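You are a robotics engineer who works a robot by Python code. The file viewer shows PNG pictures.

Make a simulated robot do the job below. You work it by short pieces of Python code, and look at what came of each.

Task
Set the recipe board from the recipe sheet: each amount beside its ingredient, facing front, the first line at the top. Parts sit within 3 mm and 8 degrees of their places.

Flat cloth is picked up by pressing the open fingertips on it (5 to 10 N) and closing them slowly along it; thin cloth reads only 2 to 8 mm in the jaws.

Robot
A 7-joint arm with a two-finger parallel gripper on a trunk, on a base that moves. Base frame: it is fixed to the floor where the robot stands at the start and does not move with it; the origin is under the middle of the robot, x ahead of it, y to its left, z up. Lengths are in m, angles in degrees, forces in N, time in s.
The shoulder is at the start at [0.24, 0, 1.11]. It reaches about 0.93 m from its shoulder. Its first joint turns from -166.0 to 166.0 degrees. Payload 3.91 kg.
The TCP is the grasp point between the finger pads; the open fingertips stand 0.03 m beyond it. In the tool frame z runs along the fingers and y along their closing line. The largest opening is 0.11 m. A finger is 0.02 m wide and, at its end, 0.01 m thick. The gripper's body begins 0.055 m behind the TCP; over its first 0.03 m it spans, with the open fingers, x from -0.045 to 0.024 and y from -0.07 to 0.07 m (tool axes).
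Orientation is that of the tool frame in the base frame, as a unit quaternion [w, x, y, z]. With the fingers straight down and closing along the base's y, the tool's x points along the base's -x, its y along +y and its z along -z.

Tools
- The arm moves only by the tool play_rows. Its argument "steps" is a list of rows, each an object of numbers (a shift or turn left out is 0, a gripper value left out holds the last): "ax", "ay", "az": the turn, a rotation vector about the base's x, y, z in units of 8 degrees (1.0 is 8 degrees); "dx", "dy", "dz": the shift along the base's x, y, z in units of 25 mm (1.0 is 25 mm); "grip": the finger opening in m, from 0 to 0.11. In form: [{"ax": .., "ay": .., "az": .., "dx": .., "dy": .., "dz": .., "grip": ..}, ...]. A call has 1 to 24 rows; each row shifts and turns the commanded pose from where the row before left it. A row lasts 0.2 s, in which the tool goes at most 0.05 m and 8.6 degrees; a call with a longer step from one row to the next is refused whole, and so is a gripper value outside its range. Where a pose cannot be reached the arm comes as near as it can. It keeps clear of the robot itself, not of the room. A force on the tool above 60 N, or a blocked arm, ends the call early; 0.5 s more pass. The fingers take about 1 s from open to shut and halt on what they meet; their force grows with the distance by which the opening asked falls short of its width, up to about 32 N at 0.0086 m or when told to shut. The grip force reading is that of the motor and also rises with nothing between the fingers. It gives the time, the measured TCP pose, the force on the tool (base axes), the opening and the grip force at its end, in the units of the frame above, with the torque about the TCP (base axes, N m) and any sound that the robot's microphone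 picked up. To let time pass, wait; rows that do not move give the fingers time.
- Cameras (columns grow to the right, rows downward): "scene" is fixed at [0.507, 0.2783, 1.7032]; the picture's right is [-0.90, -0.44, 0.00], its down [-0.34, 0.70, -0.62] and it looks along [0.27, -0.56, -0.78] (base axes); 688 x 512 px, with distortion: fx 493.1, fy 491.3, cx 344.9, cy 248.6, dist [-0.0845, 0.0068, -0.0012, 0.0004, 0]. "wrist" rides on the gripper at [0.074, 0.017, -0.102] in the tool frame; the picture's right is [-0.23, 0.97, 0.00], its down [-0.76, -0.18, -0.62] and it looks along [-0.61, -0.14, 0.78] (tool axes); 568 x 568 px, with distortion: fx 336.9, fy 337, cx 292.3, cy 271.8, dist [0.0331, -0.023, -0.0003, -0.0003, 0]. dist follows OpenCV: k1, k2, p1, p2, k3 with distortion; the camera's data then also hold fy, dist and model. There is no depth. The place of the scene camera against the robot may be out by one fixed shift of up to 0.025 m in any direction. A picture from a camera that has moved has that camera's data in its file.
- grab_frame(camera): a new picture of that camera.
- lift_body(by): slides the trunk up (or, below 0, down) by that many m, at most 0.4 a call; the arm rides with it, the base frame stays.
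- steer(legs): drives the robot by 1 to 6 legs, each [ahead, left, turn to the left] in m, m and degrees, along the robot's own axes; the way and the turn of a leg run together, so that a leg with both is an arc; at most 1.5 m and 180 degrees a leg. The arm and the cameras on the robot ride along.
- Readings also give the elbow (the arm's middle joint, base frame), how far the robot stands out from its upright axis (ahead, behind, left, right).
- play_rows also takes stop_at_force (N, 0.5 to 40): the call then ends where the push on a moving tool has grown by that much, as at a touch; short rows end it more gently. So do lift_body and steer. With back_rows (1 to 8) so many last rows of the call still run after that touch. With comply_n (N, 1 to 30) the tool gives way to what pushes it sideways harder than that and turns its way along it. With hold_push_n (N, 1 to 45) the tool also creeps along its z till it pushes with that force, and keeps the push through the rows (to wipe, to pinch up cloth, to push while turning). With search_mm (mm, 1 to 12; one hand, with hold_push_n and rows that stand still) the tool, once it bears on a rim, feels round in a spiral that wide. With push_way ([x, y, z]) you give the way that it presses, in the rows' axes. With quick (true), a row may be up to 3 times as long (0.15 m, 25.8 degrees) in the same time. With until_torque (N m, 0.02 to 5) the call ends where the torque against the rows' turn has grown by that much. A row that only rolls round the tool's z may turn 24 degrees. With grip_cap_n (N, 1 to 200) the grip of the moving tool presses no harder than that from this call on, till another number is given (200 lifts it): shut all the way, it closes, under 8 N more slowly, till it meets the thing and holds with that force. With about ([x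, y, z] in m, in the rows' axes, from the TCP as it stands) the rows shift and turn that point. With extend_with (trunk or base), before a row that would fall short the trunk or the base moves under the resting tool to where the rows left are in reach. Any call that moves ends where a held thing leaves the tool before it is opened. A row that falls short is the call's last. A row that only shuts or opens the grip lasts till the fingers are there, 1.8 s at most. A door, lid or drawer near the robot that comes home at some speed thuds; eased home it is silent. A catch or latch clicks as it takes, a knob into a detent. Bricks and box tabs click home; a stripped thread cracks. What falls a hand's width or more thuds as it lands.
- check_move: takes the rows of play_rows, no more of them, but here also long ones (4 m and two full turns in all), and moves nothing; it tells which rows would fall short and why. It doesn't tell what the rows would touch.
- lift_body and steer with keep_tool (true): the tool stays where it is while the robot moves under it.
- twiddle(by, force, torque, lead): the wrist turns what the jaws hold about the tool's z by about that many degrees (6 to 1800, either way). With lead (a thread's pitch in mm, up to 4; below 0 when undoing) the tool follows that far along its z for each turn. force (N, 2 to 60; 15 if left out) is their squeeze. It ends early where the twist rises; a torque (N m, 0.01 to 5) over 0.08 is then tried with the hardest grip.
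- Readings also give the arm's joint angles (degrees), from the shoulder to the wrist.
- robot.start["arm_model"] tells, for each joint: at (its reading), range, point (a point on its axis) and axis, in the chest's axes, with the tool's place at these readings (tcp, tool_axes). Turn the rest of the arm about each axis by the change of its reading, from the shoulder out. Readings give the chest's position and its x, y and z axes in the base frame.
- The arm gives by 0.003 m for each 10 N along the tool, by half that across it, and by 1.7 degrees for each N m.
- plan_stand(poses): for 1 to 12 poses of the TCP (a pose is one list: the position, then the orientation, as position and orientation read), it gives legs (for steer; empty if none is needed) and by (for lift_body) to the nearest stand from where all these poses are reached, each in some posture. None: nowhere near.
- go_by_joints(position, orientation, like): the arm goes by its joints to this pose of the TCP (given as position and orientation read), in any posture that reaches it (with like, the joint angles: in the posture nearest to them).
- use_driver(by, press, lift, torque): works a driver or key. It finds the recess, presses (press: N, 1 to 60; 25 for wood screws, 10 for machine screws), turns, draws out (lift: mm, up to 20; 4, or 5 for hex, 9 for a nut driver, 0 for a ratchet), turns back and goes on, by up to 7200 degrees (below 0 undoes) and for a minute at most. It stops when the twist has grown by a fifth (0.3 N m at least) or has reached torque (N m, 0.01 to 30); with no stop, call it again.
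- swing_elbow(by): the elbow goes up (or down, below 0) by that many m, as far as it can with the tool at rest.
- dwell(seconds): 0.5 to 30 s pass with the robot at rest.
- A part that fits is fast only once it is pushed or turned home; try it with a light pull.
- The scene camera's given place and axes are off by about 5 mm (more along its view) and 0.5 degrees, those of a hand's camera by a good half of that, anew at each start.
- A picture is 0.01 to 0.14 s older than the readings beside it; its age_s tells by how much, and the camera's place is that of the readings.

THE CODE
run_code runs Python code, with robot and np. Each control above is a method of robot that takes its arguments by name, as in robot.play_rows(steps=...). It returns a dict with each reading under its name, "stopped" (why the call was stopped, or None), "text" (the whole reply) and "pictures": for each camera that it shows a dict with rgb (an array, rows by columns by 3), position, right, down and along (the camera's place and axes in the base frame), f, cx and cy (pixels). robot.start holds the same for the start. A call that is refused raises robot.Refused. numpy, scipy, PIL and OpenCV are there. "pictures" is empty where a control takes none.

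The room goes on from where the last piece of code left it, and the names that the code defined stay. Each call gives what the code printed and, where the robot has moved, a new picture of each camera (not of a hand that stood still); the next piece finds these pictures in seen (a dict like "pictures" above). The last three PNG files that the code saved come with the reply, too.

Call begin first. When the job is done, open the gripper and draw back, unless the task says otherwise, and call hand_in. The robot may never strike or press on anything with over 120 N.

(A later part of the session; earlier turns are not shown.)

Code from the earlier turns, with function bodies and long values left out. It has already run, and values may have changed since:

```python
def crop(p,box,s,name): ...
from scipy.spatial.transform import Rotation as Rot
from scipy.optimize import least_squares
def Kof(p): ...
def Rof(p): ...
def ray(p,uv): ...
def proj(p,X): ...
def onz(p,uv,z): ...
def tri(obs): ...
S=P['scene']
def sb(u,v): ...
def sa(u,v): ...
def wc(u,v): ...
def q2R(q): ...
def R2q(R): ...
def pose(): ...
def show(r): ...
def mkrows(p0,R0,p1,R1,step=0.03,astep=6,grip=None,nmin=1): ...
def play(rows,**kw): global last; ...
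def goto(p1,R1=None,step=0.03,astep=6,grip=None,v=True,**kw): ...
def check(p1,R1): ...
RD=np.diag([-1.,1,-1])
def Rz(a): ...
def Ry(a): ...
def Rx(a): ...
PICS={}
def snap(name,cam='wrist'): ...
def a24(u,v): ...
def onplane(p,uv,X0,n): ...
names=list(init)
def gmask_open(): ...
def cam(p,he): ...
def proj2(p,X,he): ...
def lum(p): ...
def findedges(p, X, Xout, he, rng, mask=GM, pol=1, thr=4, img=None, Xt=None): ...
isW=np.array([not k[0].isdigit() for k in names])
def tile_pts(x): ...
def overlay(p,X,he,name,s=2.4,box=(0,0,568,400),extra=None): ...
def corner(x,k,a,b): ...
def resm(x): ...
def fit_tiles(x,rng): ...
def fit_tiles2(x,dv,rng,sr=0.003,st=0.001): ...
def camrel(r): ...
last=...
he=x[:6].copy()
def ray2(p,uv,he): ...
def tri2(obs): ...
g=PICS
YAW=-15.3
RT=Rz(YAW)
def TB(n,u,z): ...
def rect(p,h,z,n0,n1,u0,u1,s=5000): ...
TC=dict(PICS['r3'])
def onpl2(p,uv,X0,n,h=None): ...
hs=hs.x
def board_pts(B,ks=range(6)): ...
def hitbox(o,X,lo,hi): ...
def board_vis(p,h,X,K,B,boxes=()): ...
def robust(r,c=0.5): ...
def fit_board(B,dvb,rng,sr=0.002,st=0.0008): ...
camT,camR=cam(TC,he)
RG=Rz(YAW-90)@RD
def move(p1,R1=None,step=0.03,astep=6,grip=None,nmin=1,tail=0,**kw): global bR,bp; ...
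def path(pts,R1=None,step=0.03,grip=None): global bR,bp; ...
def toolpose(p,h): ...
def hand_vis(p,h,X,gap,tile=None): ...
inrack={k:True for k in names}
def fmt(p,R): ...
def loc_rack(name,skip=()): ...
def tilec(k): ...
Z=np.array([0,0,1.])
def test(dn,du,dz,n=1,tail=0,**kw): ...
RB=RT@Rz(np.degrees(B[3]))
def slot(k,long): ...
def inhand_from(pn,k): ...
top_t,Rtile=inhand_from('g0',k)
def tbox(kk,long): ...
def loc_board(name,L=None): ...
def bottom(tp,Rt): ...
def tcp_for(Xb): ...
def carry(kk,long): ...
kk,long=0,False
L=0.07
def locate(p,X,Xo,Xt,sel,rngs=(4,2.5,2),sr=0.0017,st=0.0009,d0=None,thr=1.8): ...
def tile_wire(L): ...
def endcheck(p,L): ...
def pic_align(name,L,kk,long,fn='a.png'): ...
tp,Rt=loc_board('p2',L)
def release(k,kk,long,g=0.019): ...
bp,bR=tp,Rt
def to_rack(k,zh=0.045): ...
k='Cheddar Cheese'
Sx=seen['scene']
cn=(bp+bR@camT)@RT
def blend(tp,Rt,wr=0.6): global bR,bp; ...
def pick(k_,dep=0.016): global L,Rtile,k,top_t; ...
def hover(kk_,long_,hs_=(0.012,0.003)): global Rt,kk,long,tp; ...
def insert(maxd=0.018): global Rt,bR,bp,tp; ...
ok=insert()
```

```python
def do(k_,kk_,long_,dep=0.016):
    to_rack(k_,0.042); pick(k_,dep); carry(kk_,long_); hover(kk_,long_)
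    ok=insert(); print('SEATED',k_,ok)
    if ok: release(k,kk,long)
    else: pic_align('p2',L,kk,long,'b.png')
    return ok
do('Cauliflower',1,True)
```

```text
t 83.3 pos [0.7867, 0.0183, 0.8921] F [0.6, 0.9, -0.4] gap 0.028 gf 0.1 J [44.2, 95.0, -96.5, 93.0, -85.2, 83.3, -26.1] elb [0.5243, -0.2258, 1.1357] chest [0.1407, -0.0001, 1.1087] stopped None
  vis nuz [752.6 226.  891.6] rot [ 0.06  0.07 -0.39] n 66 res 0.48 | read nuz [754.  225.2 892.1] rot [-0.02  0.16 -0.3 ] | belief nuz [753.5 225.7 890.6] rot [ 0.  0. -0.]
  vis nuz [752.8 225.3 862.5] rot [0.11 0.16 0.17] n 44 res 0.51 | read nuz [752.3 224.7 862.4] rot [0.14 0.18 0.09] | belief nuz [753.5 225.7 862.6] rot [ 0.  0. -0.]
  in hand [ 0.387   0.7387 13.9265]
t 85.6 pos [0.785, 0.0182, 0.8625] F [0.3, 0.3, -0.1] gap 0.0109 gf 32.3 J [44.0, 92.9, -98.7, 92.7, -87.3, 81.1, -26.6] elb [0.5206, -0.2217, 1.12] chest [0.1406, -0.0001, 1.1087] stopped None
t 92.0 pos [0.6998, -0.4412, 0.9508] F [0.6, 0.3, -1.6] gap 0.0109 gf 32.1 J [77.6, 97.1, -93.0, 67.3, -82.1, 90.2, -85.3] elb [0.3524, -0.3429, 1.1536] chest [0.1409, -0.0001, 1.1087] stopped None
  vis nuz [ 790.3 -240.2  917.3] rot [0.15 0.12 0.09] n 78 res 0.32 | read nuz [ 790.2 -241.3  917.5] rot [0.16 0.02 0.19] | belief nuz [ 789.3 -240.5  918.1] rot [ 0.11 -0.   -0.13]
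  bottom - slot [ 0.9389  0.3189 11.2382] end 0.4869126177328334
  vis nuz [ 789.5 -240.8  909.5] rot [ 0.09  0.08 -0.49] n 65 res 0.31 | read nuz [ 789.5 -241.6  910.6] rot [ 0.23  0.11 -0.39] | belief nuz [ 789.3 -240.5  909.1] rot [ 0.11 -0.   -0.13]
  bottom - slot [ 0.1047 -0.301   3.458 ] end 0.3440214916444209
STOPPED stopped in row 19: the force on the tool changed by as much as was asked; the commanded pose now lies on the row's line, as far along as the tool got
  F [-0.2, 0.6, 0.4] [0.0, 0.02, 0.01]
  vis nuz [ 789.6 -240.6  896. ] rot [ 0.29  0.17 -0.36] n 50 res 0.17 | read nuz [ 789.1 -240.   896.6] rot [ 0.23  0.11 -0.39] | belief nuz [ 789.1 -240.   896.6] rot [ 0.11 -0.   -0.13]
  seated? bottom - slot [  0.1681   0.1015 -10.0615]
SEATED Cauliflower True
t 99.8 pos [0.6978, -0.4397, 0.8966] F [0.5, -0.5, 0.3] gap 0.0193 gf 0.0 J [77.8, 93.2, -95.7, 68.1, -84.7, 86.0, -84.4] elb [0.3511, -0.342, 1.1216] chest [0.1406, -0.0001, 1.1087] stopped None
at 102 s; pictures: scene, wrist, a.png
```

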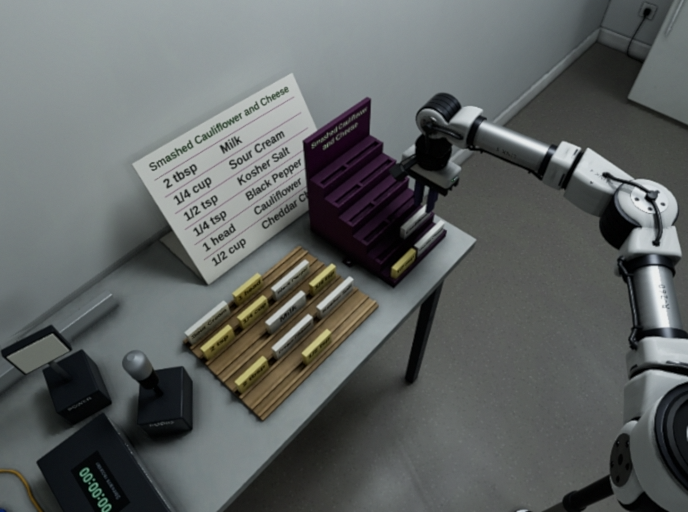

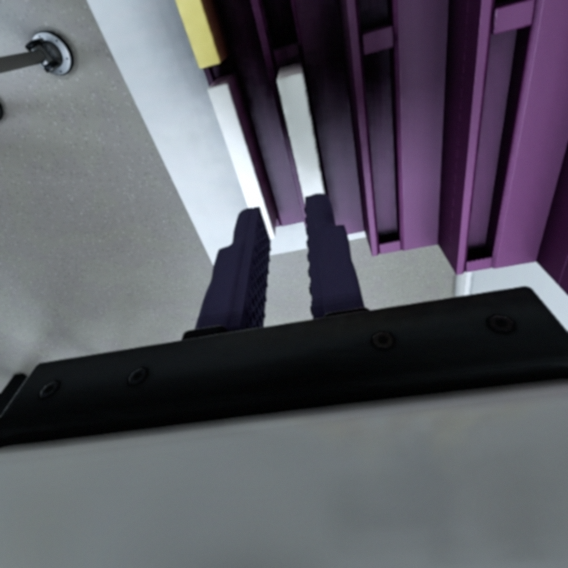

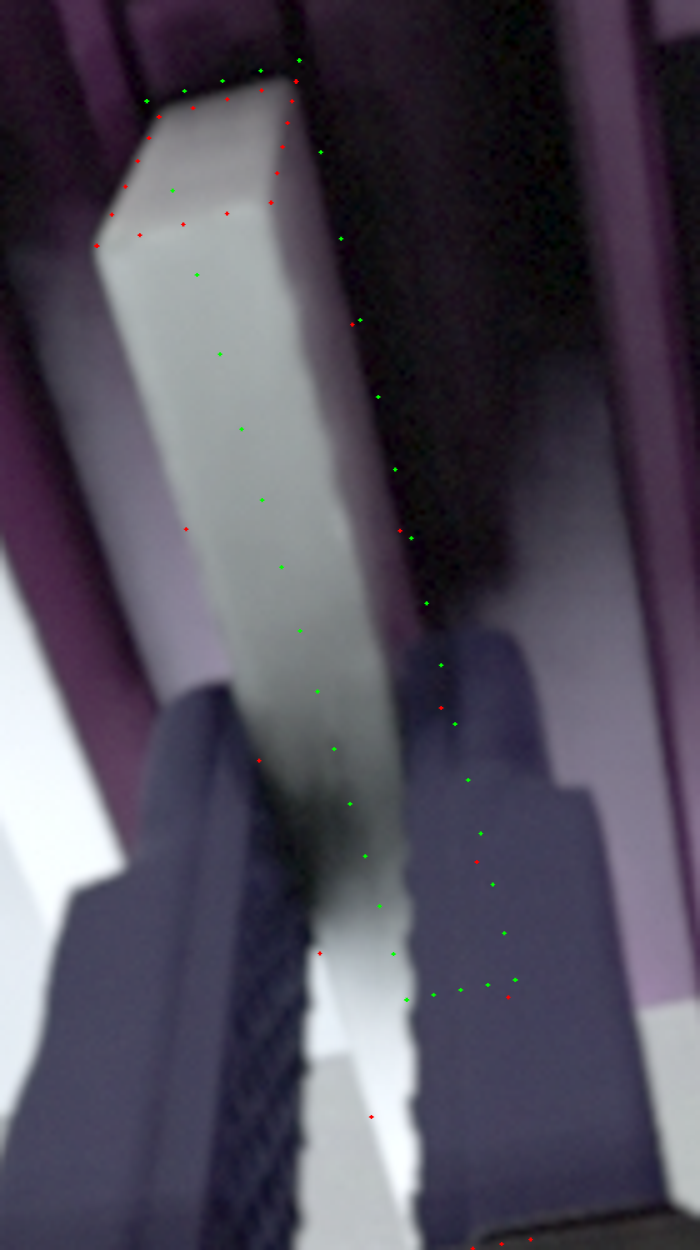

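```python
sbl=tri2([(g['s1'],a24(752,441)),(g['r3'],a24(675,731)),(g['r1'],a24(710,734))]);print(sbl)
print('top left',onpl2(S,sa(43,365),TB(0,sbl[1][1],0),RT[:,1],hs)@RT)
assert sbl[1][0]>1.03
do('1 head',1,False)
```

```text
(array([ 1.0441, -0.1193,  0.8083]), array([1.0385, 0.1605, 0.8083]), [array([-0.3,  0.4]), array([ 0.3, -0.7]), array([0.1, 0.1])])
top left [1.1776 0.1605 1.0775]
t 106.8 pos [0.95, -0.1381, 0.8914] F [0.0, 0.2, -1.8] gap 0.0281 gf 0.1 J [18.5, 90.0, -96.9, 15.0, -83.2, 88.2, -78.1] elb [0.5901, -0.0807, 1.1059] chest [0.1406, -0.0, 1.1087] stopped None
  vis nuz [952.  116.7 890.7] rot [ 0.18  0.04 -0.37] n 105 res 0.22 | read nuz [952.8 117.5 891.4] rot [ 0.23  0.11 -0.39] | belief nuz [953.6 118.1 890.6] rot [ 0.  0. -0.]
  vis nuz [952.1 118.6 862.5] rot [-0.22 -0.23  0.09] n 77 res 0.29 | read nuz [953.6 119.3 863.1] rot [-0.23 -0.11  0.19] | belief nuz [953.6 118.1 862.6] rot [ 0.  0. -0.]
  in hand [-0.4559  1.4404 13.9305]
t 109.5 pos [0.9513, -0.1366, 0.8631] F [0.7, 0.0, 0.3] gap 0.0108 gf 32.5 J [17.2, 87.6, -97.2, 12.7, -83.7, 85.9, -79.4] elb [0.5907, -0.0762, 1.0909] chest [0.1406, -0.0001, 1.1087] stopped None
t 115.0 pos [0.7208, -0.3487, 0.9015] F [-2.4, -0.7, 14.9] gap 0.0111 gf 32.1 J [76.2, 90.8, -92.8, 80.1, -87.8, 87.3, -71.1] elb [0.3604, -0.3406, 1.1194] chest [0.1384, 0.001, 1.1161] stopped None
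STOPPED stopped in row 2: the force on the tool changed by as much as was asked; the commanded pose now lies on the row's line, as far along as the tool got
Traceback (most recent call last):
  File "code28", line 5, in <module>
    do('1 head',1,False)
    ~~^^^^^^^^^^^^^^^^^^
  File "code27", line 3, in do
    to_rack(k_,0.042); pick(k_,dep); carry(kk_,long_); hover(kk_,long_)
                                                       ~~~~~^^^^^^^^^^^
  File "code25", line 24, in hover
    r=move(*tcp_for(slot(kk,long)+hs_[0]*Z),step=0.008,stop_at_force=5); assert not r['stopped']
                                                                                ^^^^^^^^^^^^^^^^
AssertionError
at 116 s; pictures: scene, wrist
```

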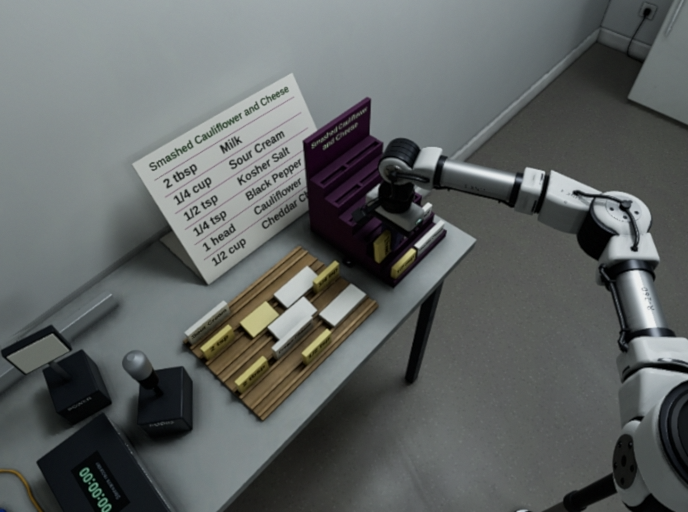

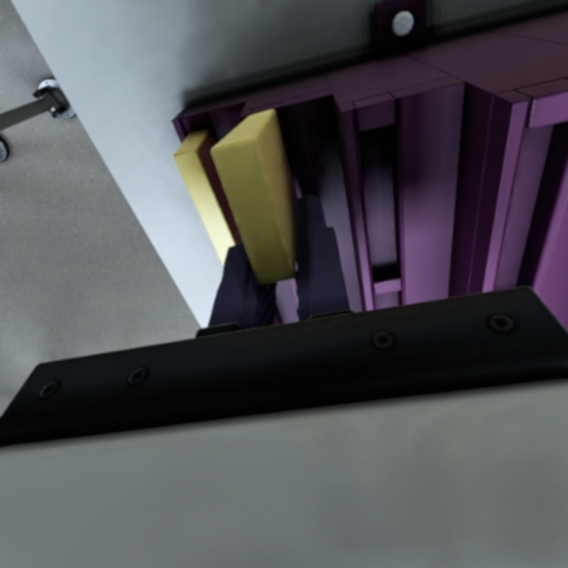

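```python
print(last['text'])
Sx=seen['scene']; crop(Sx,(170,230,400,430),5,'a.png'); crop(Sx,(330,170,470,300),8,'b.png')
crop(seen['wrist'],(150,60,400,340),4,'c.png')
print(fmt(*pose()))
```

```text
time_s: 116.0
position: [0.7212, -0.3497, 0.8998]
orientation: [0.0, 0.795, 0.606, 0.002]
wrist_force: [1.5, -0.5, 3.1]
ft_torque: [0.1, -0.08, -0.05]
finger_gap: 0.0111
grasp_force: 32.0
joint angles: [76.2, 91.1, -93.0, 80.4, -88.2, 87.0, -70.4]
elbow: [0.3578, -0.3401, 1.1199]
joints allow a turn about the tool's z of: [240.0, -100.0]
trunk travel left (down, up): [-0.631, 0.051]
robot x, y, heading: [-0.0019, -0.0012, 0.1]
stands out: [0.782, 0.34, 0.34, 0.416]
chest position: [0.1405, 0.001, 1.116]
chest axes: [[1.0, 0.0002, 0.0003], [-0.0002, 1.0, -0.0001], [-0.0003, 0.0001, 1.0]]
stopped in row 2: the force on the tool changed by as much as was asked; the commanded pose now lies on the row's line, as far along as the tool got
nuz [ 787.9 -147.   899.8] rot [ 0.18 -0.14 -0.07]
at 116 s; pictures: a.png, b.png, c.png
```

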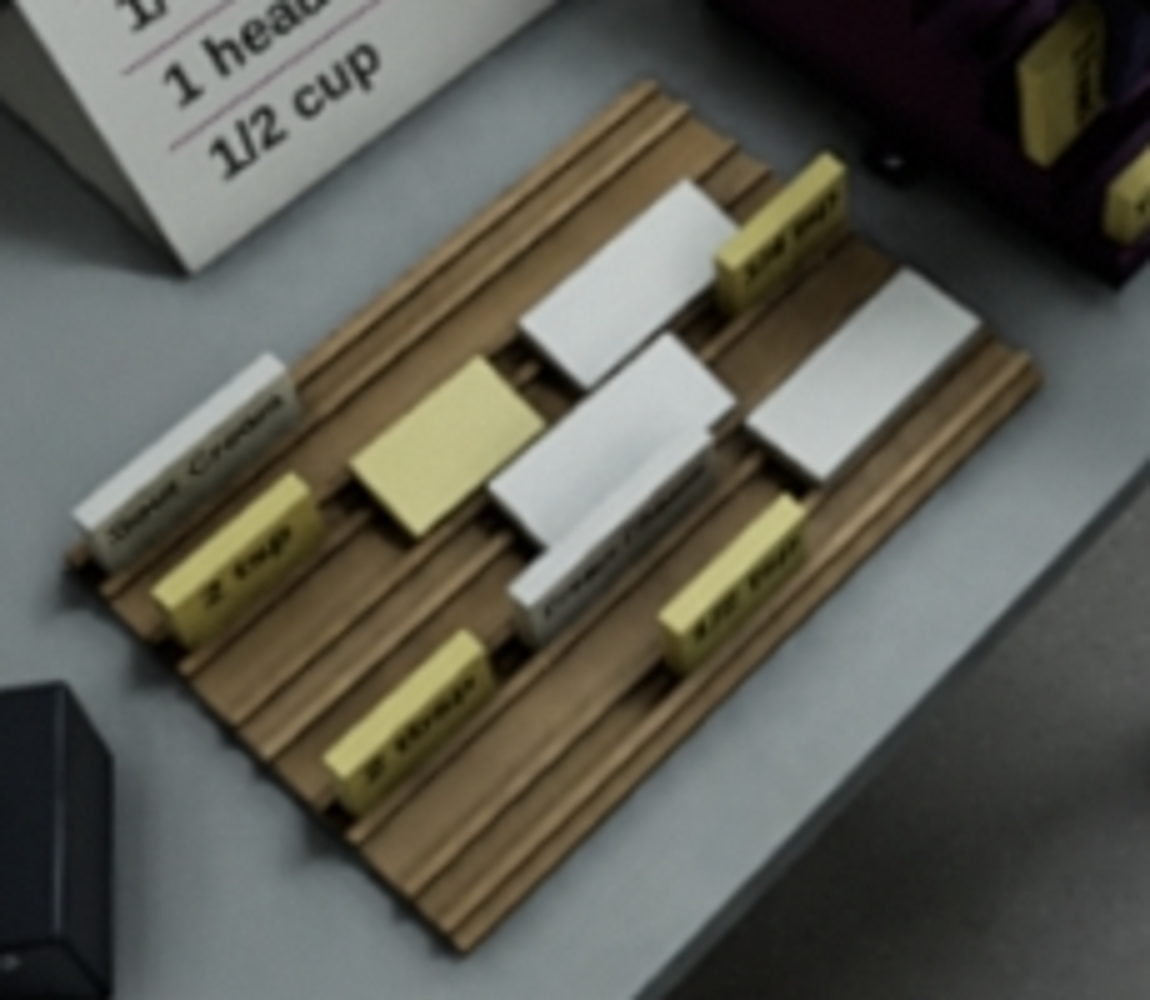

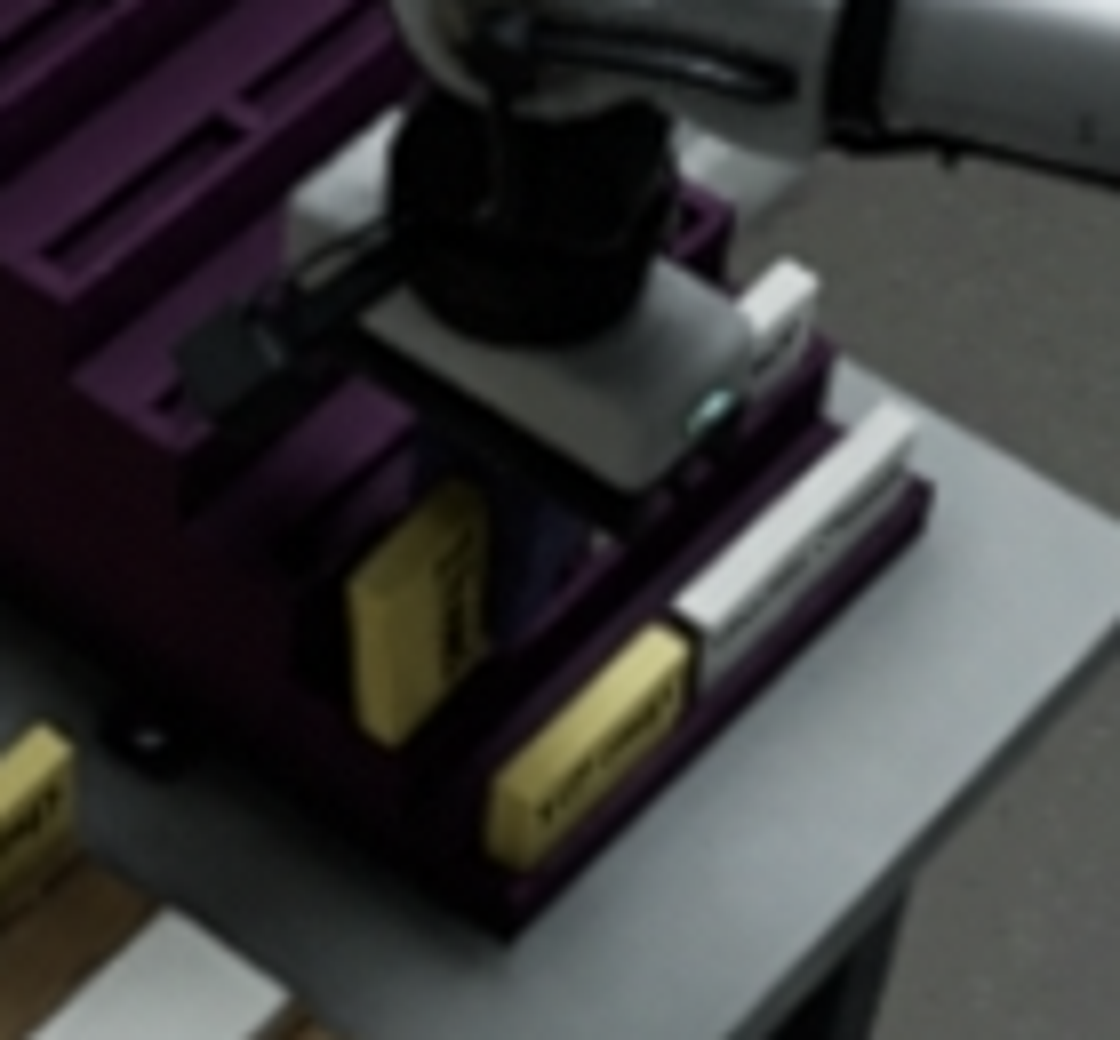

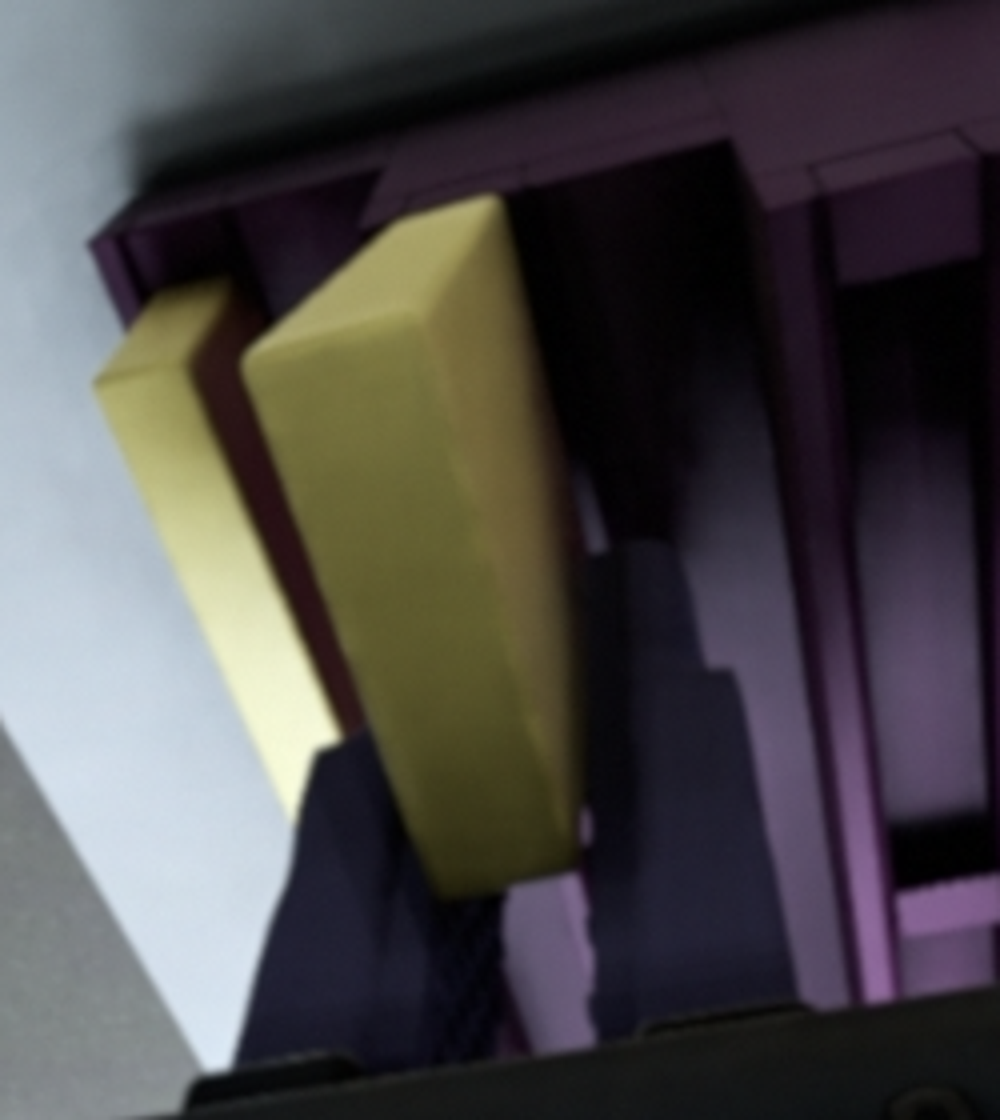

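```python
def c4(u,v): return (150+u/4-.5,60+v/4-.5)
# tile-local coords: a along length (left end +), y thickness (back +), h down from top edge
obs=[((.035,-.006,.04),(245,360)),((.035,.006,.04),(425,312)),((.035,.006,0),(582,868)),((.035,-.006,0),(440,898)),((-.035,-.006,.04),(400,215)),((-.035,.006,.04),(497,195))]
def tl2tool(q,Y): return np.array([q[0],0.0003,q[1]])+np.array(Y)@Ry(q[2]).T
s=least_squares(lambda q:np.ravel([proj2(TC,tl2tool(q,Y),he)[0]-c4(*uv) for Y,uv in obs]),[0.0,0.015,90.],x_scale=[1e-3,1e-3,1]); print(s.x,s.fun.round(1))
for Y in [(.035,0,0),(-.035,0,0),(.035,0,.04),(-.035,0,.04)]: print(Y,tl2tool(s.x,Y)*1000)
def play(rows,**kw):
    global last
    for i in range(0,len(rows),24):
        last=robot.play_rows(steps=rows[i:i+24],**kw)
        extra=[l for l in last['text'].split('\n') if not any(l.startswith(h) for h in('time_s','position','orientation','wrist_force','ft_torque','finger_gap','grasp_force','joint angles','elbow','joints allow','trunk travel','robot x','stands out','chest','stopped in row'))]
        if extra: print('  NOTE',extra)
        if last['stopped']: print('STOPPED',last['stopped'][:70]); break
    return last
def verify(tol=0.0045):
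    global bp,bR
    p,R=pose(); e=np.linalg.norm(p-bp); a=np.degrees(Rot.from_matrix(R@bR.T).magnitude())
    if e>tol or a>1.5:
        print(last['text']); msg='off plan by %.1f mm %.1f deg: %s'%(e*1000,a,(p-bp)@RT*1000); bp,bR=p,R; raise RuntimeError(msg)
def move(p1,R1=None,step=0.03,astep=6,grip=None,nmin=1,tail=0,**kw):
    global bp,bR
    if R1 is None: R1=bR
    rows=mkrows(bp,bR,p1,R1,step,astep,grip,nmin)+[dict(dx=0.0) for i in range(tail)]
    r=play(rows,**kw)
    if r['stopped']:
        bp,bR=pose()
        if 'stop_at_force' not in kw or 'changed by as much' not in r['stopped']: raise RuntimeError(r['text'])
    else:
        bp,bR=np.array(p1,float),R1; verify()
    return r
def path(pts,R1=None,step=0.03,grip=None):
    for q in pts: r=move(q,R1,step=step,grip=grip)
    return r
```

```text
[ 0.0087  0.0069 82.5235] [-0.1 -0.2  2.2  0.7 -0.7  0.3 -3.6 -0.4 -0.1  0.5  3.3 -1.4]
(0.035, 0, 0) [ 13.2129   0.3    -27.8376]
(-0.035, 0, 0) [ 4.1045  0.3    41.5672]
(0.035, 0, 0.04) [ 52.8728   0.3    -22.6329]
(-0.035, 0, 0.04) [43.7645  0.3    46.772 ]
at 116 s; pictures: none, as the robot has not moved
```

```python
ZT=0.806
for v,uvs in dict(r4=[(180,0),(560,790)],b6=[(313,0),(632,780)],r7=[(430,666),(1005,560),(1200,522)],b5=[(365,0),(630,708),(800,680)]).items():
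    print(v,'table edge',[np.round(onpl2(PICS[v],a24(*uv),[0,0,ZT],[0,0,1])@RT,4) for uv in uvs])
print('table corner',tri2([(g['b2'],a24(348,345)),(g['b3'],a24(553,526)),(g['b4'],a24(566,646)),(g['b5'],a24(630,708))]))
print('rack front',[np.round(onpl2(g['r1'],a24(*uv),[0,0,ZT],[0,0,1])@RT,4) for uv in[(178,252),(1066,270)]])
for v,uvs in dict(r7=[(742,632),(812,735),(972,675)],r4=[(115,250),(320,478),(175,550)],b6=[(60,75),(285,348),(130,420)]).items():
    print(v,'feet',[np.round(onpl2(PICS[v],a24(*uv),[0,0,0.0],[0,0,1]),3) for uv in uvs])
crop(g['r4'],(0,0,284,400),3,'a.png');crop(g['b6'],(0,0,284,400),3,'b.png')
```

```text
r4 table edge [array([0.6846, 0.3071, 0.806 ]), array([ 0.6819, -0.0238,  0.806 ])]
b6 table edge [array([0.6825, 0.1371, 0.806 ]), array([ 0.6814, -0.2216,  0.806 ])]
r7 table edge [array([0.6826, 0.2749, 0.806 ]), array([ 0.681 , -0.0105,  0.806 ]), array([ 0.6816, -0.095 ,  0.806 ])]
b5 table edge [array([ 0.681, -0.034,  0.806]), array([ 0.6805, -0.3335,  0.806 ]), array([ 0.7721, -0.3338,  0.806 ])]
table corner (array([ 0.5652, -0.5063,  0.8007]), array([ 0.6788, -0.3392,  0.8007]), [array([-0.2,  0.1]), array([-0.1,  0.2]), array([-0. , -0.8]), array([0.2, 0.7])])
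rack front [array([ 0.7316, -0.0431,  0.806 ]), array([0.7314, 0.2806, 0.806 ])]
r7 feet [array([0.111, 0.172, 0.   ]), array([-0.177,  0.163,  0.   ]), array([-0.176, -0.153,  0.   ])]
r4 feet [array([0.116, 0.172, 0.   ]), array([ 0.116, -0.173,  0.   ]), array([-0.173, -0.161,  0.   ])]
b6 feet [array([0.123, 0.176, 0.   ]), array([ 0.118, -0.166,  0.   ]), array([-0.156, -0.138,  0.   ])]
at 116 s; pictures: a.png, b.png
```

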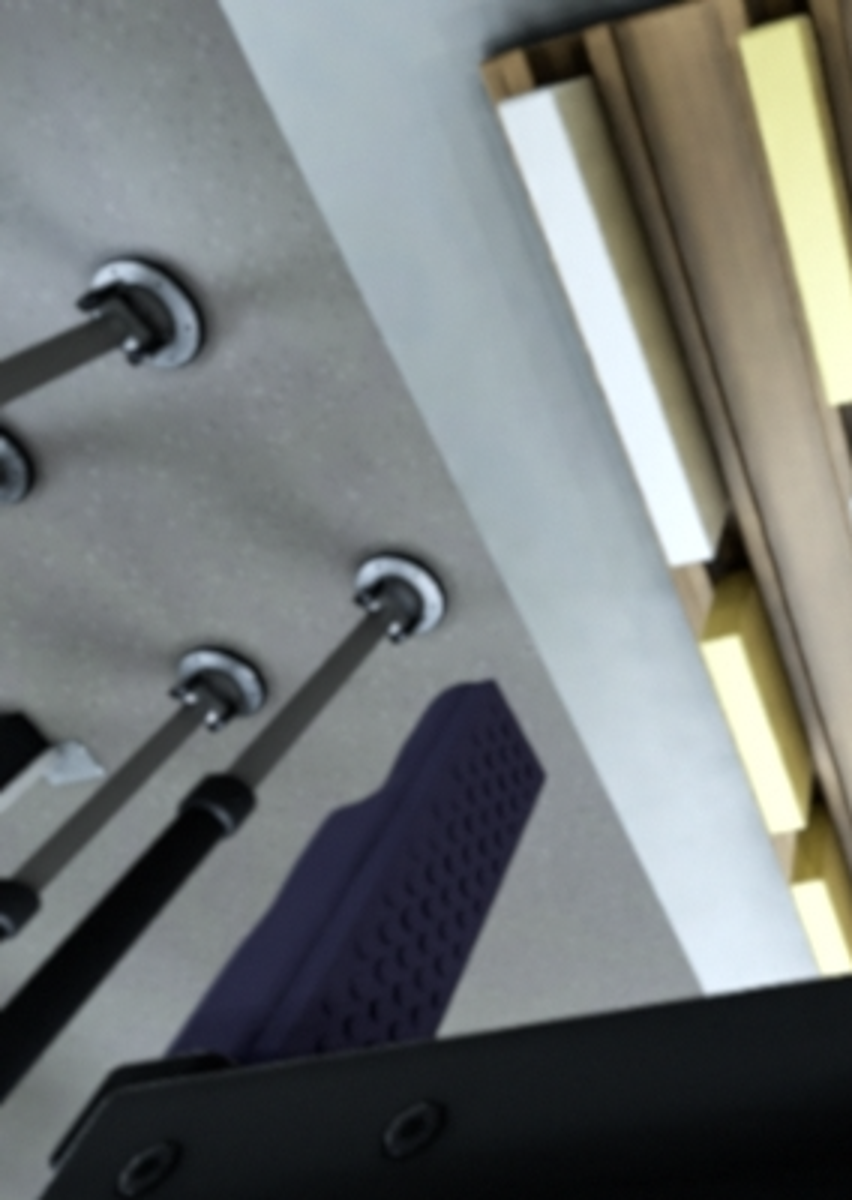

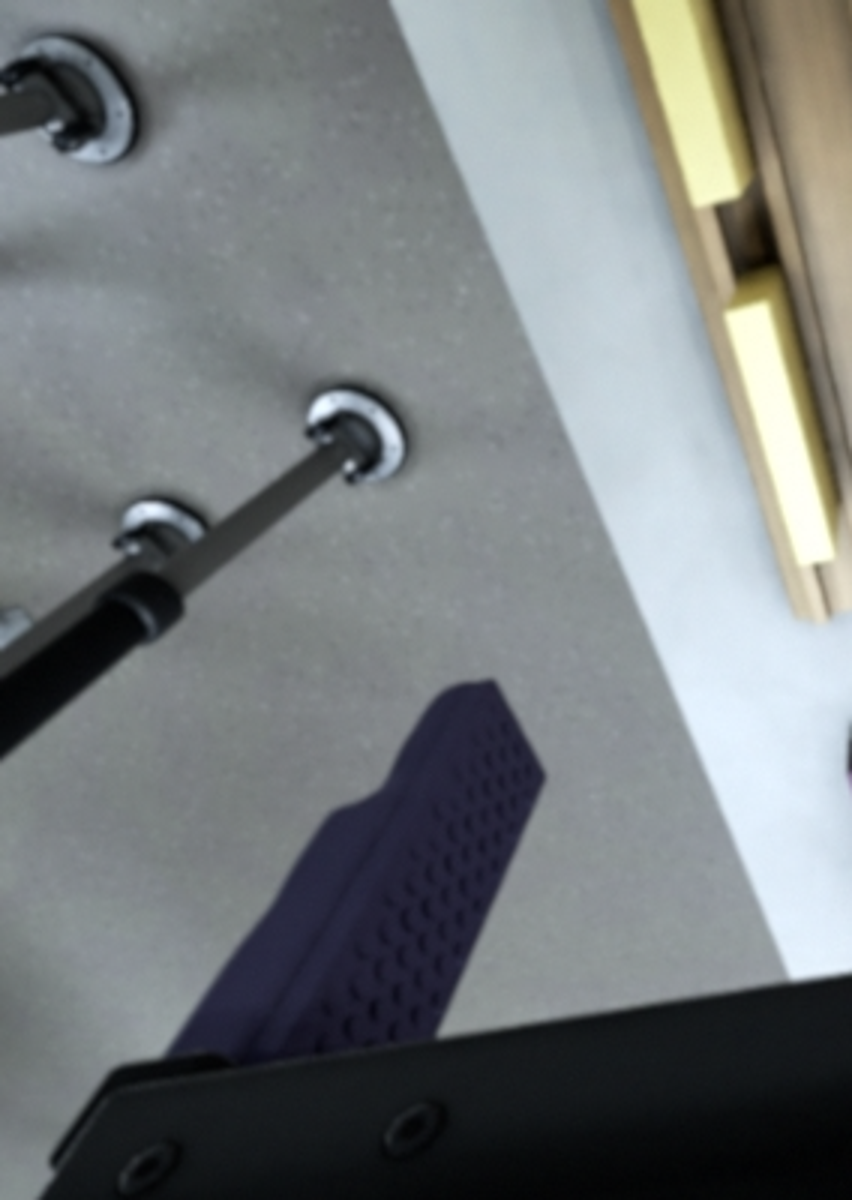

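```python
bp,bR=pose(); bR=RG
move(bp+0.03*Z,step=0.003); show(last)
p=snap('x0'); crop(p,(150,60,400,340),4,'c.png')
AM=robot.start['arm_model']; JR=np.array(AM['range'])
def fk(q,chest=None):
    R=np.eye(3);t=np.zeros(3);pts=[]
    for a,P_,qq,q0 in zip(AM['axis'],AM['point'],q,AM['at']):
        a=np.array(a)/np.linalg.norm(a);P_=np.array(P_);pts.append(R@P_+t)
        Rj=Rot.from_rotvec(a*np.radians(qq-q0)).as_matrix()
        t=R@(P_-Rj@P_)+t;R=R@Rj
    c=np.array(last['chest position'] if chest is None else chest)
    return R@np.array(AM['tcp'])+t+c,R@np.array(AM['tool_axes']).T,np.array(pts)+c
print(fk(last['joint angles'])[0],last['position'])
def ik(p,R,q0,chest=None,w=1e-4):
    def f(q):
        a,b,_=fk(q,chest); return np.r_[(a-p)*10,Rot.from_matrix(b@R.T).as_rotvec(),w*(q-q0)]
    s=least_squares(f,np.clip(q0,JR[:,0]+3.1,JR[:,1]-3.1),bounds=(JR[:,0]+3,JR[:,1]-3)); return s.x,np.linalg.norm(s.fun[:6])
RH=RT@np.array([[0,0,1.],[0,-1,0],[1,0,0]]).T
print(np.linalg.det(RH))
rng_=np.random.default_rng(0)
for u in (0.0,0.15,0.33):
    T=TB(0.685,u,0.83); print('u',u,T)
    for i in range(5):
        q,e=ik(T,RH,np.array([60,100,-80,100,0,0,0.])+rng_.normal(size=7)*[10,10,30,10,60,40,60])
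        if e<0.01: print('  ',q.round(0),'elbow',fk(q)[2][3].round(2))
    p0,R0=pose(); R1=Rz(YAW-180)@RD
    rows=mkrows(p0,R0,TB(.68,u,.97),R1,.1,20)+mkrows(TB(.68,u,.97),R1,TB(.64,u,.9),RH,.1,15)+mkrows(TB(.64,u,.9),RH,T,RH,.1,20)
    print(robot.check_move(steps=rows)['text'])
```

```text
t 118.4 pos [0.7219, -0.3484, 0.9281] F [-0.2, -1.0, 0.5] gap 0.0111 gf 31.8 J [76.1, 93.5, -91.6, 80.6, -86.8, 89.1, -70.1] elb [0.3612, -0.3376, 1.1373] chest [0.1407, 0.0008, 1.1161] stopped None
[ 0.7226 -0.3487  0.9281] [0.7219, -0.3484, 0.9281]
1.0000000000000002
u 0.0 [ 0.6607 -0.1808  0.83  ]
   [  82.   87. -144.  127.  -50.  -80.  -51.] elbow [ 0.31 -0.35  1.07]
   [  96.   76. -137.  127.  -56.  -65.  -62.] elbow [ 0.23 -0.34  1.  ]
   [  97.   75. -137.  127.  -56.  -64.  -63.] elbow [ 0.22 -0.34  1.  ]
   [  85.   85. -143.  127.  -51.  -77.  -53.] elbow [ 0.3  -0.35  1.06]
would fall short: row 9, 10, 11, 12 (row 9: joint 4 at its end (1 is at the shoulder); short by 0.004 m and 4.0 degrees; another posture of the arm reaches the last pose; with extend_with the robot looks for a place from which the rows are in reach)
u 0.15 [ 0.7003 -0.0361  0.83  ]
   [  73.   65. -132.  126.  132.   84.  104.] elbow [ 0.36 -0.29  0.94]
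   [  47.   88. -144.  126.  -27. -106.  -49.] elbow [ 0.5  -0.25  1.08]
   [  47.   88. -144.  126.  -27. -106.  -49.] elbow [ 0.5  -0.25  1.08]
   [  87.   52. -131.  126.  -54.  -71.  -87.] elbow [ 0.28 -0.27  0.88]
would fall short: row 10, 11, 12 (row 10: joint 2, 4, 5 at its end (1 is at the shoulder); short by 0.01 m and 11.0 degrees; another posture of the arm reaches the last pose; with extend_with the robot looks for a place from which the rows are in reach)
u 0.33 [0.7478 0.1376 0.83  ]
   [  23.   80. -130.  112.  -13. -112.  -56.] elbow [ 0.57 -0.11  1.03]
   [  75.  -52.  -65.  112.  -73.    5. -153.] elbow [0.2  0.28 0.88]
   [  23.   80. -130.  112.  -13. -112.  -56.] elbow [ 0.57 -0.11  1.03]
   [  23.   80. -130.  112.  -13. -112.  -56.] elbow [ 0.57 -0.11  1.03]
every row is in reach
at 118 s; pictures: scene, wrist, c.png
```

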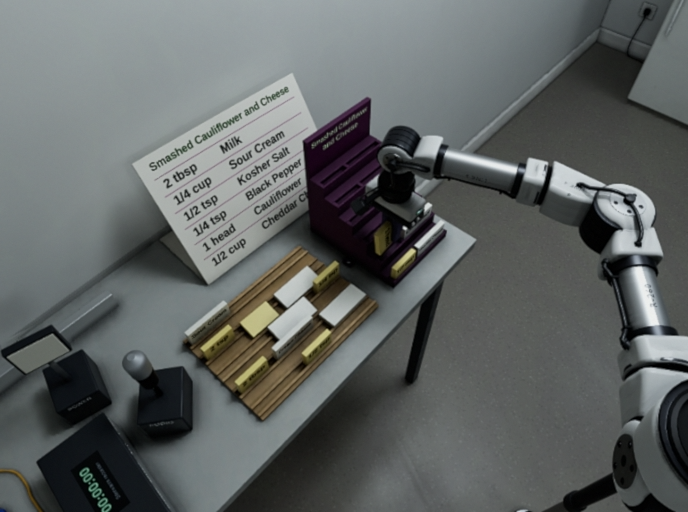

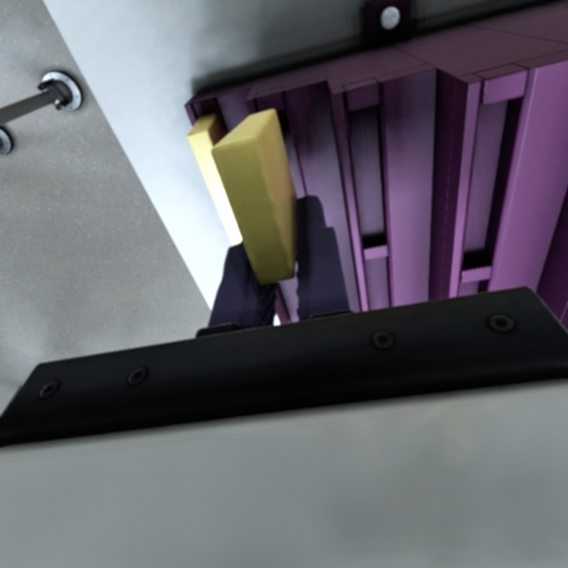

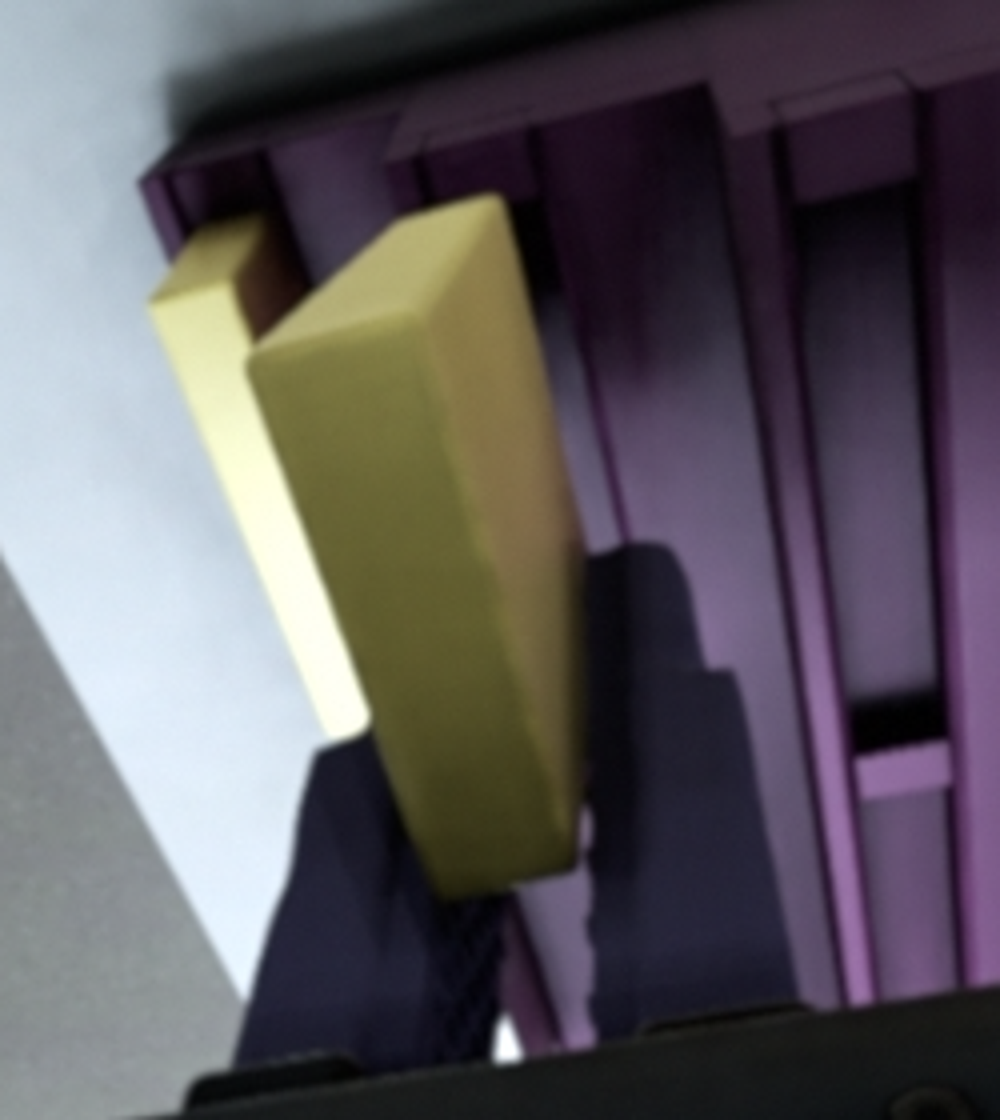

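```python
def Ru(a): return Rot.from_rotvec(np.radians(a)*RT[:,1]).as_matrix()
def best_ik(T,R,chest=None,seeds=([60,90,-120,110,-40,-70,-55],[60,90,-120,110,140,70,125],[60,90,-60,110,-140,70,60])):
    out=[]
    for s_ in seeds:
        mid=JR.mean(1);half=(JR[:,1]-JR[:,0])/2
        def f(q):
            a,b,_=fk(q,chest); return np.r_[(a-T)*100,10*Rot.from_matrix(b@R.T).as_rotvec(),0.1*((q-mid)/half)**6]
        q=least_squares(f,np.array(s_,float),bounds=(JR[:,0],JR[:,1]),max_nfev=150).x
        out.append((q.round(0),round(np.minimum(q-JR[:,0],JR[:,1]-q).min()),round(np.linalg.norm(f(q)[:6]),3),fk(q,chest)[2][3].round(2)))
    return out
for el in (0,20,30):
    for u in (0.2,0.33):
        print('el',el,'u',u)
        for o in best_ik(TB(0.685,u,0.835),Ru(el)@RH)[:2]: print('   ',o)
print((Ru(30)@RH)[:,2])
sh=np.array(last['chest position'])+[.1,0,0]
for kk_ in range(6): print(kk_,[round(np.linalg.norm(slot(kk_,l)+(0.045+.055+.205)*Z-sh),3) for l in(0,1)])
for k_ in names: print(k_,round(np.linalg.norm(tilec(k_)+0.22*Z-sh),3),end='; ')
for nm,uv in dict(micbase=[(192,428),(190,386),(183,367),(138,425),(145,439)],timer=[(103,412),(170,505),(38,460)]).items(): print(nm,[np.round(onpl2(S,q,[0,0,.806],[0,0,1],hs)@RT,3) for q in uv])
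```

```text
el 0 u 0.2
    (array([  79.,   46., -127.,  124.,  -54.,  -75.,  -92.]), 20, np.float64(0.0), array([ 0.32, -0.23,  0.85]))
    (array([  82.,   44., -127.,  124.,  125.,   72.,   86.]), 20, np.float64(0.0), array([ 0.3 , -0.23,  0.84]))
el 0 u 0.33
    (array([  60.,   22., -108.,  112.,  -63.,  -70., -105.]), 35, np.float64(0.0), array([ 0.33, -0.09,  0.78]))
    (array([  64.,   18., -109.,  112.,  115.,   67.,   73.]), 35, np.float64(0.0), array([ 0.31, -0.08,  0.77]))
el 20 u 0.2
    (array([  79.,   43., -117.,  131.,  -27.,  -79., -110.]), 16, np.float64(0.0), array([ 0.31, -0.22,  0.84]))
    (array([  93.,   29., -120.,  131.,  150.,   71.,   55.]), 14, np.float64(0.001), array([ 0.26, -0.16,  0.79]))
el 20 u 0.33
    (array([  51.,   19.,  -92.,  119.,  -40.,  -79., -123.]), 28, np.float64(0.0), array([ 0.34, -0.07,  0.78]))
    (array([ 24.,   2., -55., 119., 133.,  67.,  44.]), 28, np.float64(0.001), array([0.28, 0.01, 0.76]))
el 30 u 0.2
    (array([  77.,   41., -109.,  132.,  -14.,  -85., -117.]), 15, np.float64(0.0), array([ 0.33, -0.21,  0.84]))
    (array([ 101.,   15., -118.,  132.,  158.,   76.,   36.]), 6, np.float64(0.002), array([ 0.26, -0.08,  0.76]))
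el 30 u 0.33
    (array([  30.,   86., -117.,  120.,   17.,  -95.,  -62.]), 20, np.float64(0.0), array([ 0.57, -0.15,  1.07]))
    (array([ -7.,   5., -22., 120., 143.,  78.,  37.]), 21, np.float64(0.002), array([0.31, 0.02, 0.76]))
[ 0.8353 -0.2285 -0.5   ]
0 [np.float64(0.559), np.float64(0.601)]
1 [np.float64(0.598), np.float64(0.637)]
2 [np.float64(0.638), np.float64(0.674)]
3 [np.float64(0.679), np.float64(0.714)]
4 [np.float64(0.722), np.float64(0.754)]
5 [np.float64(0.765), np.float64(0.796)]
1/2 cup 0.525; 1/2 tsp 0.526; Cauliflower 0.548; Kosher Salt 0.576; Cream Cheese 0.578; 2 tbsp 0.6; 1/4 tsp 0.627; Milk 0.625; Cheddar Cheese 0.644; Black Pepper 0.674; 1/4 cup 0.679; 2 tsp 0.696; 1 head 0.725; Sour Cream 0.741; micbase [array([0.817, 0.381, 0.806]), array([0.884, 0.333, 0.806]), array([0.925, 0.318, 0.806]), array([0.894, 0.446, 0.806]), array([0.864, 0.452, 0.806])]
timer [array([0.964, 0.477, 0.806]), array([0.741, 0.489, 0.806]), array([0.975, 0.61 , 0.806])]
at 118 s; pictures: none, as the robot has not moved
```

```python
qh=s.x if len(s.x)==3 else None
qh=np.array([0.0087,0.0069,82.5])
Rtool=RH@Ry(qh[2]).T
Ttop=TB(0.700,0.33,0.804+0.035)
Ttool=Ttop-Rtool@np.array([qh[0],0,qh[1]])
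print(Ttool@RT,Rtool[:,2]@RT)
def precheck(seq):
    p,R=bp,bR;rows=[]
    for q,R1 in seq: rows+=mkrows(p,R,q,R1,0.12,25);p,R=np.array(q),R1
    t=robot.check_move(steps=rows[:24])['text']; 
    if t!='every row is in reach' or len(rows)>24: raise RuntimeError(t)
seq=[(TB(0.76,-0.05,0.93),RG),(TB(0.73,0.25,0.93),RG),(Ttool+0.08*Z,Rtool),(Ttool+0.015*Z,Rtool)]
precheck(seq)
for q,R in seq: move(q,R,step=0.015,astep=4); show(last); assert last['finger_gap']>0.009
p=snap('x1'); crop(p,(150,60,400,340),4,'c.png')
```

```text
[0.6905 0.33   0.8447] [ 0.1305 -0.     -0.9914]
t 120.3 pos [0.7207, -0.2474, 0.927] F [-0.1, 0.3, -0.6] gap 0.0111 gf 31.9 J [74.4, 94.8, -90.8, 94.6, -85.7, 89.0, -54.5] elb [0.3718, -0.3348, 1.1351] chest [0.1401, -0.0008, 1.1068] stopped None
time_s: 124.8
position: [0.7724, 0.0504, 0.9261]
orientation: [0.004, 0.796, 0.606, -0.003]
wrist_force: [-0.5, 0.3, -0.6]
ft_torque: [-0.02, -0.06, -0.01]
finger_gap: 0.0111
grasp_force: 32.3
joint angles: [42.4, 96.1, -91.9, 95.8, -84.3, 87.9, -21.3]
elbow: [0.5284, -0.2176, 1.1445]
joints allow a turn about the tool's z of: [190.0, -150.0]
trunk travel left (down, up): [-0.625, 0.057]
robot x, y, heading: [-0.0019, -0.0012, 0.1]
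stands out: [0.832, 0.34, 0.34, 0.34]
chest position: [0.1402, -0.0007, 1.1067]
chest axes: [[1.0, 0.0, -0.0001], [0.0, 1.0, -0.0001], [0.0001, 0.0001, 1.0]]
Traceback (most recent call last):
  File "code34", line 15, in <module>
    for q,R in seq: move(q,R,step=0.015,astep=4); show(last); assert last['finger_gap']>0.009
                    ~~~~^^^^^^^^^^^^^^^^^^^^^^^^
  File "code30", line 30, in move
    bp,bR=np.array(p1,float),R1; verify()
                                 ~~~~~~^^
  File "code30", line 20, in verify
    print(last['text']); msg='off plan by %.1f mm %.1f deg: %s'%(e*1000,a,(p-bp)@RT*1000); bp,bR=p,R; raise RuntimeError(msg)
                                                                                                      ^^^^^^^^^^^^^^^^^^^^^^^
RuntimeError: off plan by 4.9 mm 0.6 deg: [ 1.7249  2.4292 -3.9   ]
at 125 s; pictures: scene, wrist
```

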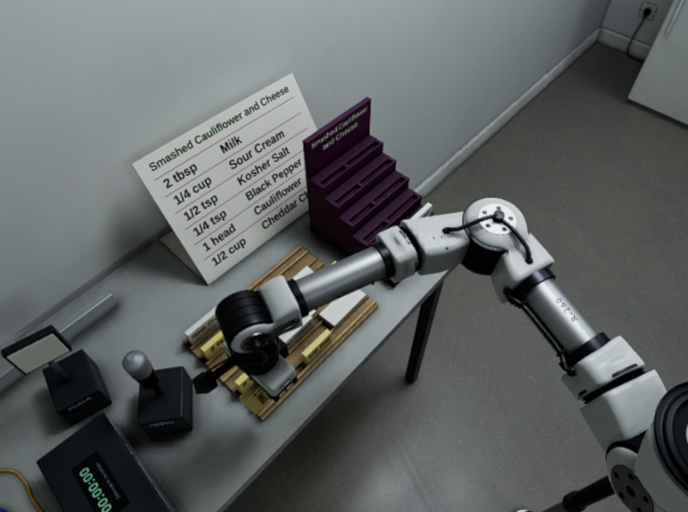

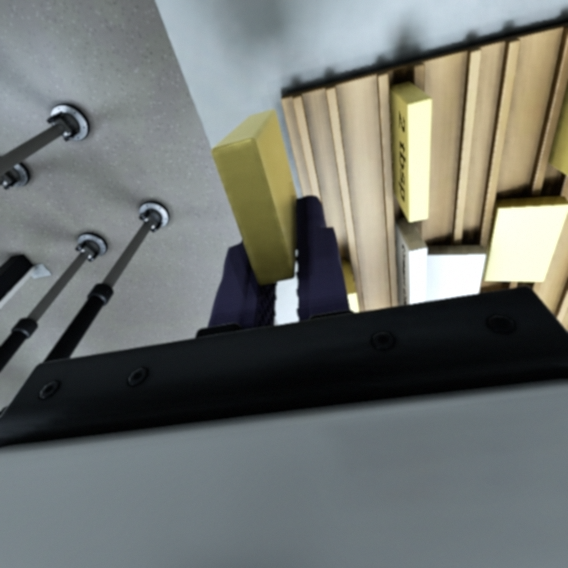

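```python
seq=seq[2:]; precheck(seq)
for q,R in seq: move(q,R,step=0.015,astep=4); show(last); assert last['finger_gap']>0.009
p=snap('x1'); crop(p,(150,60,400,340),4,'c.png')
```

```text
t 129.8 pos [0.7508, 0.135, 0.9243] F [-0.4, -0.3, 0.3] gap 0.0111 gf 31.8 J [34.7, 97.4, -93.7, 102.4, -91.3, 84.0, 83.1] elb [0.5536, -0.1725, 1.1554] chest [0.1395, -0.0, 1.1128] stopped None
t 131.3 pos [0.7517, 0.1366, 0.8604] F [0.1, -0.4, -0.3] gap 0.0111 gf 32.4 J [33.7, 92.8, -99.5, 101.7, -97.0, 79.3, 84.0] elb [0.5562, -0.1726, 1.124] chest [0.1394, -0.0001, 1.1129] stopped None
at 131 s; pictures: scene, wrist, c.png
```

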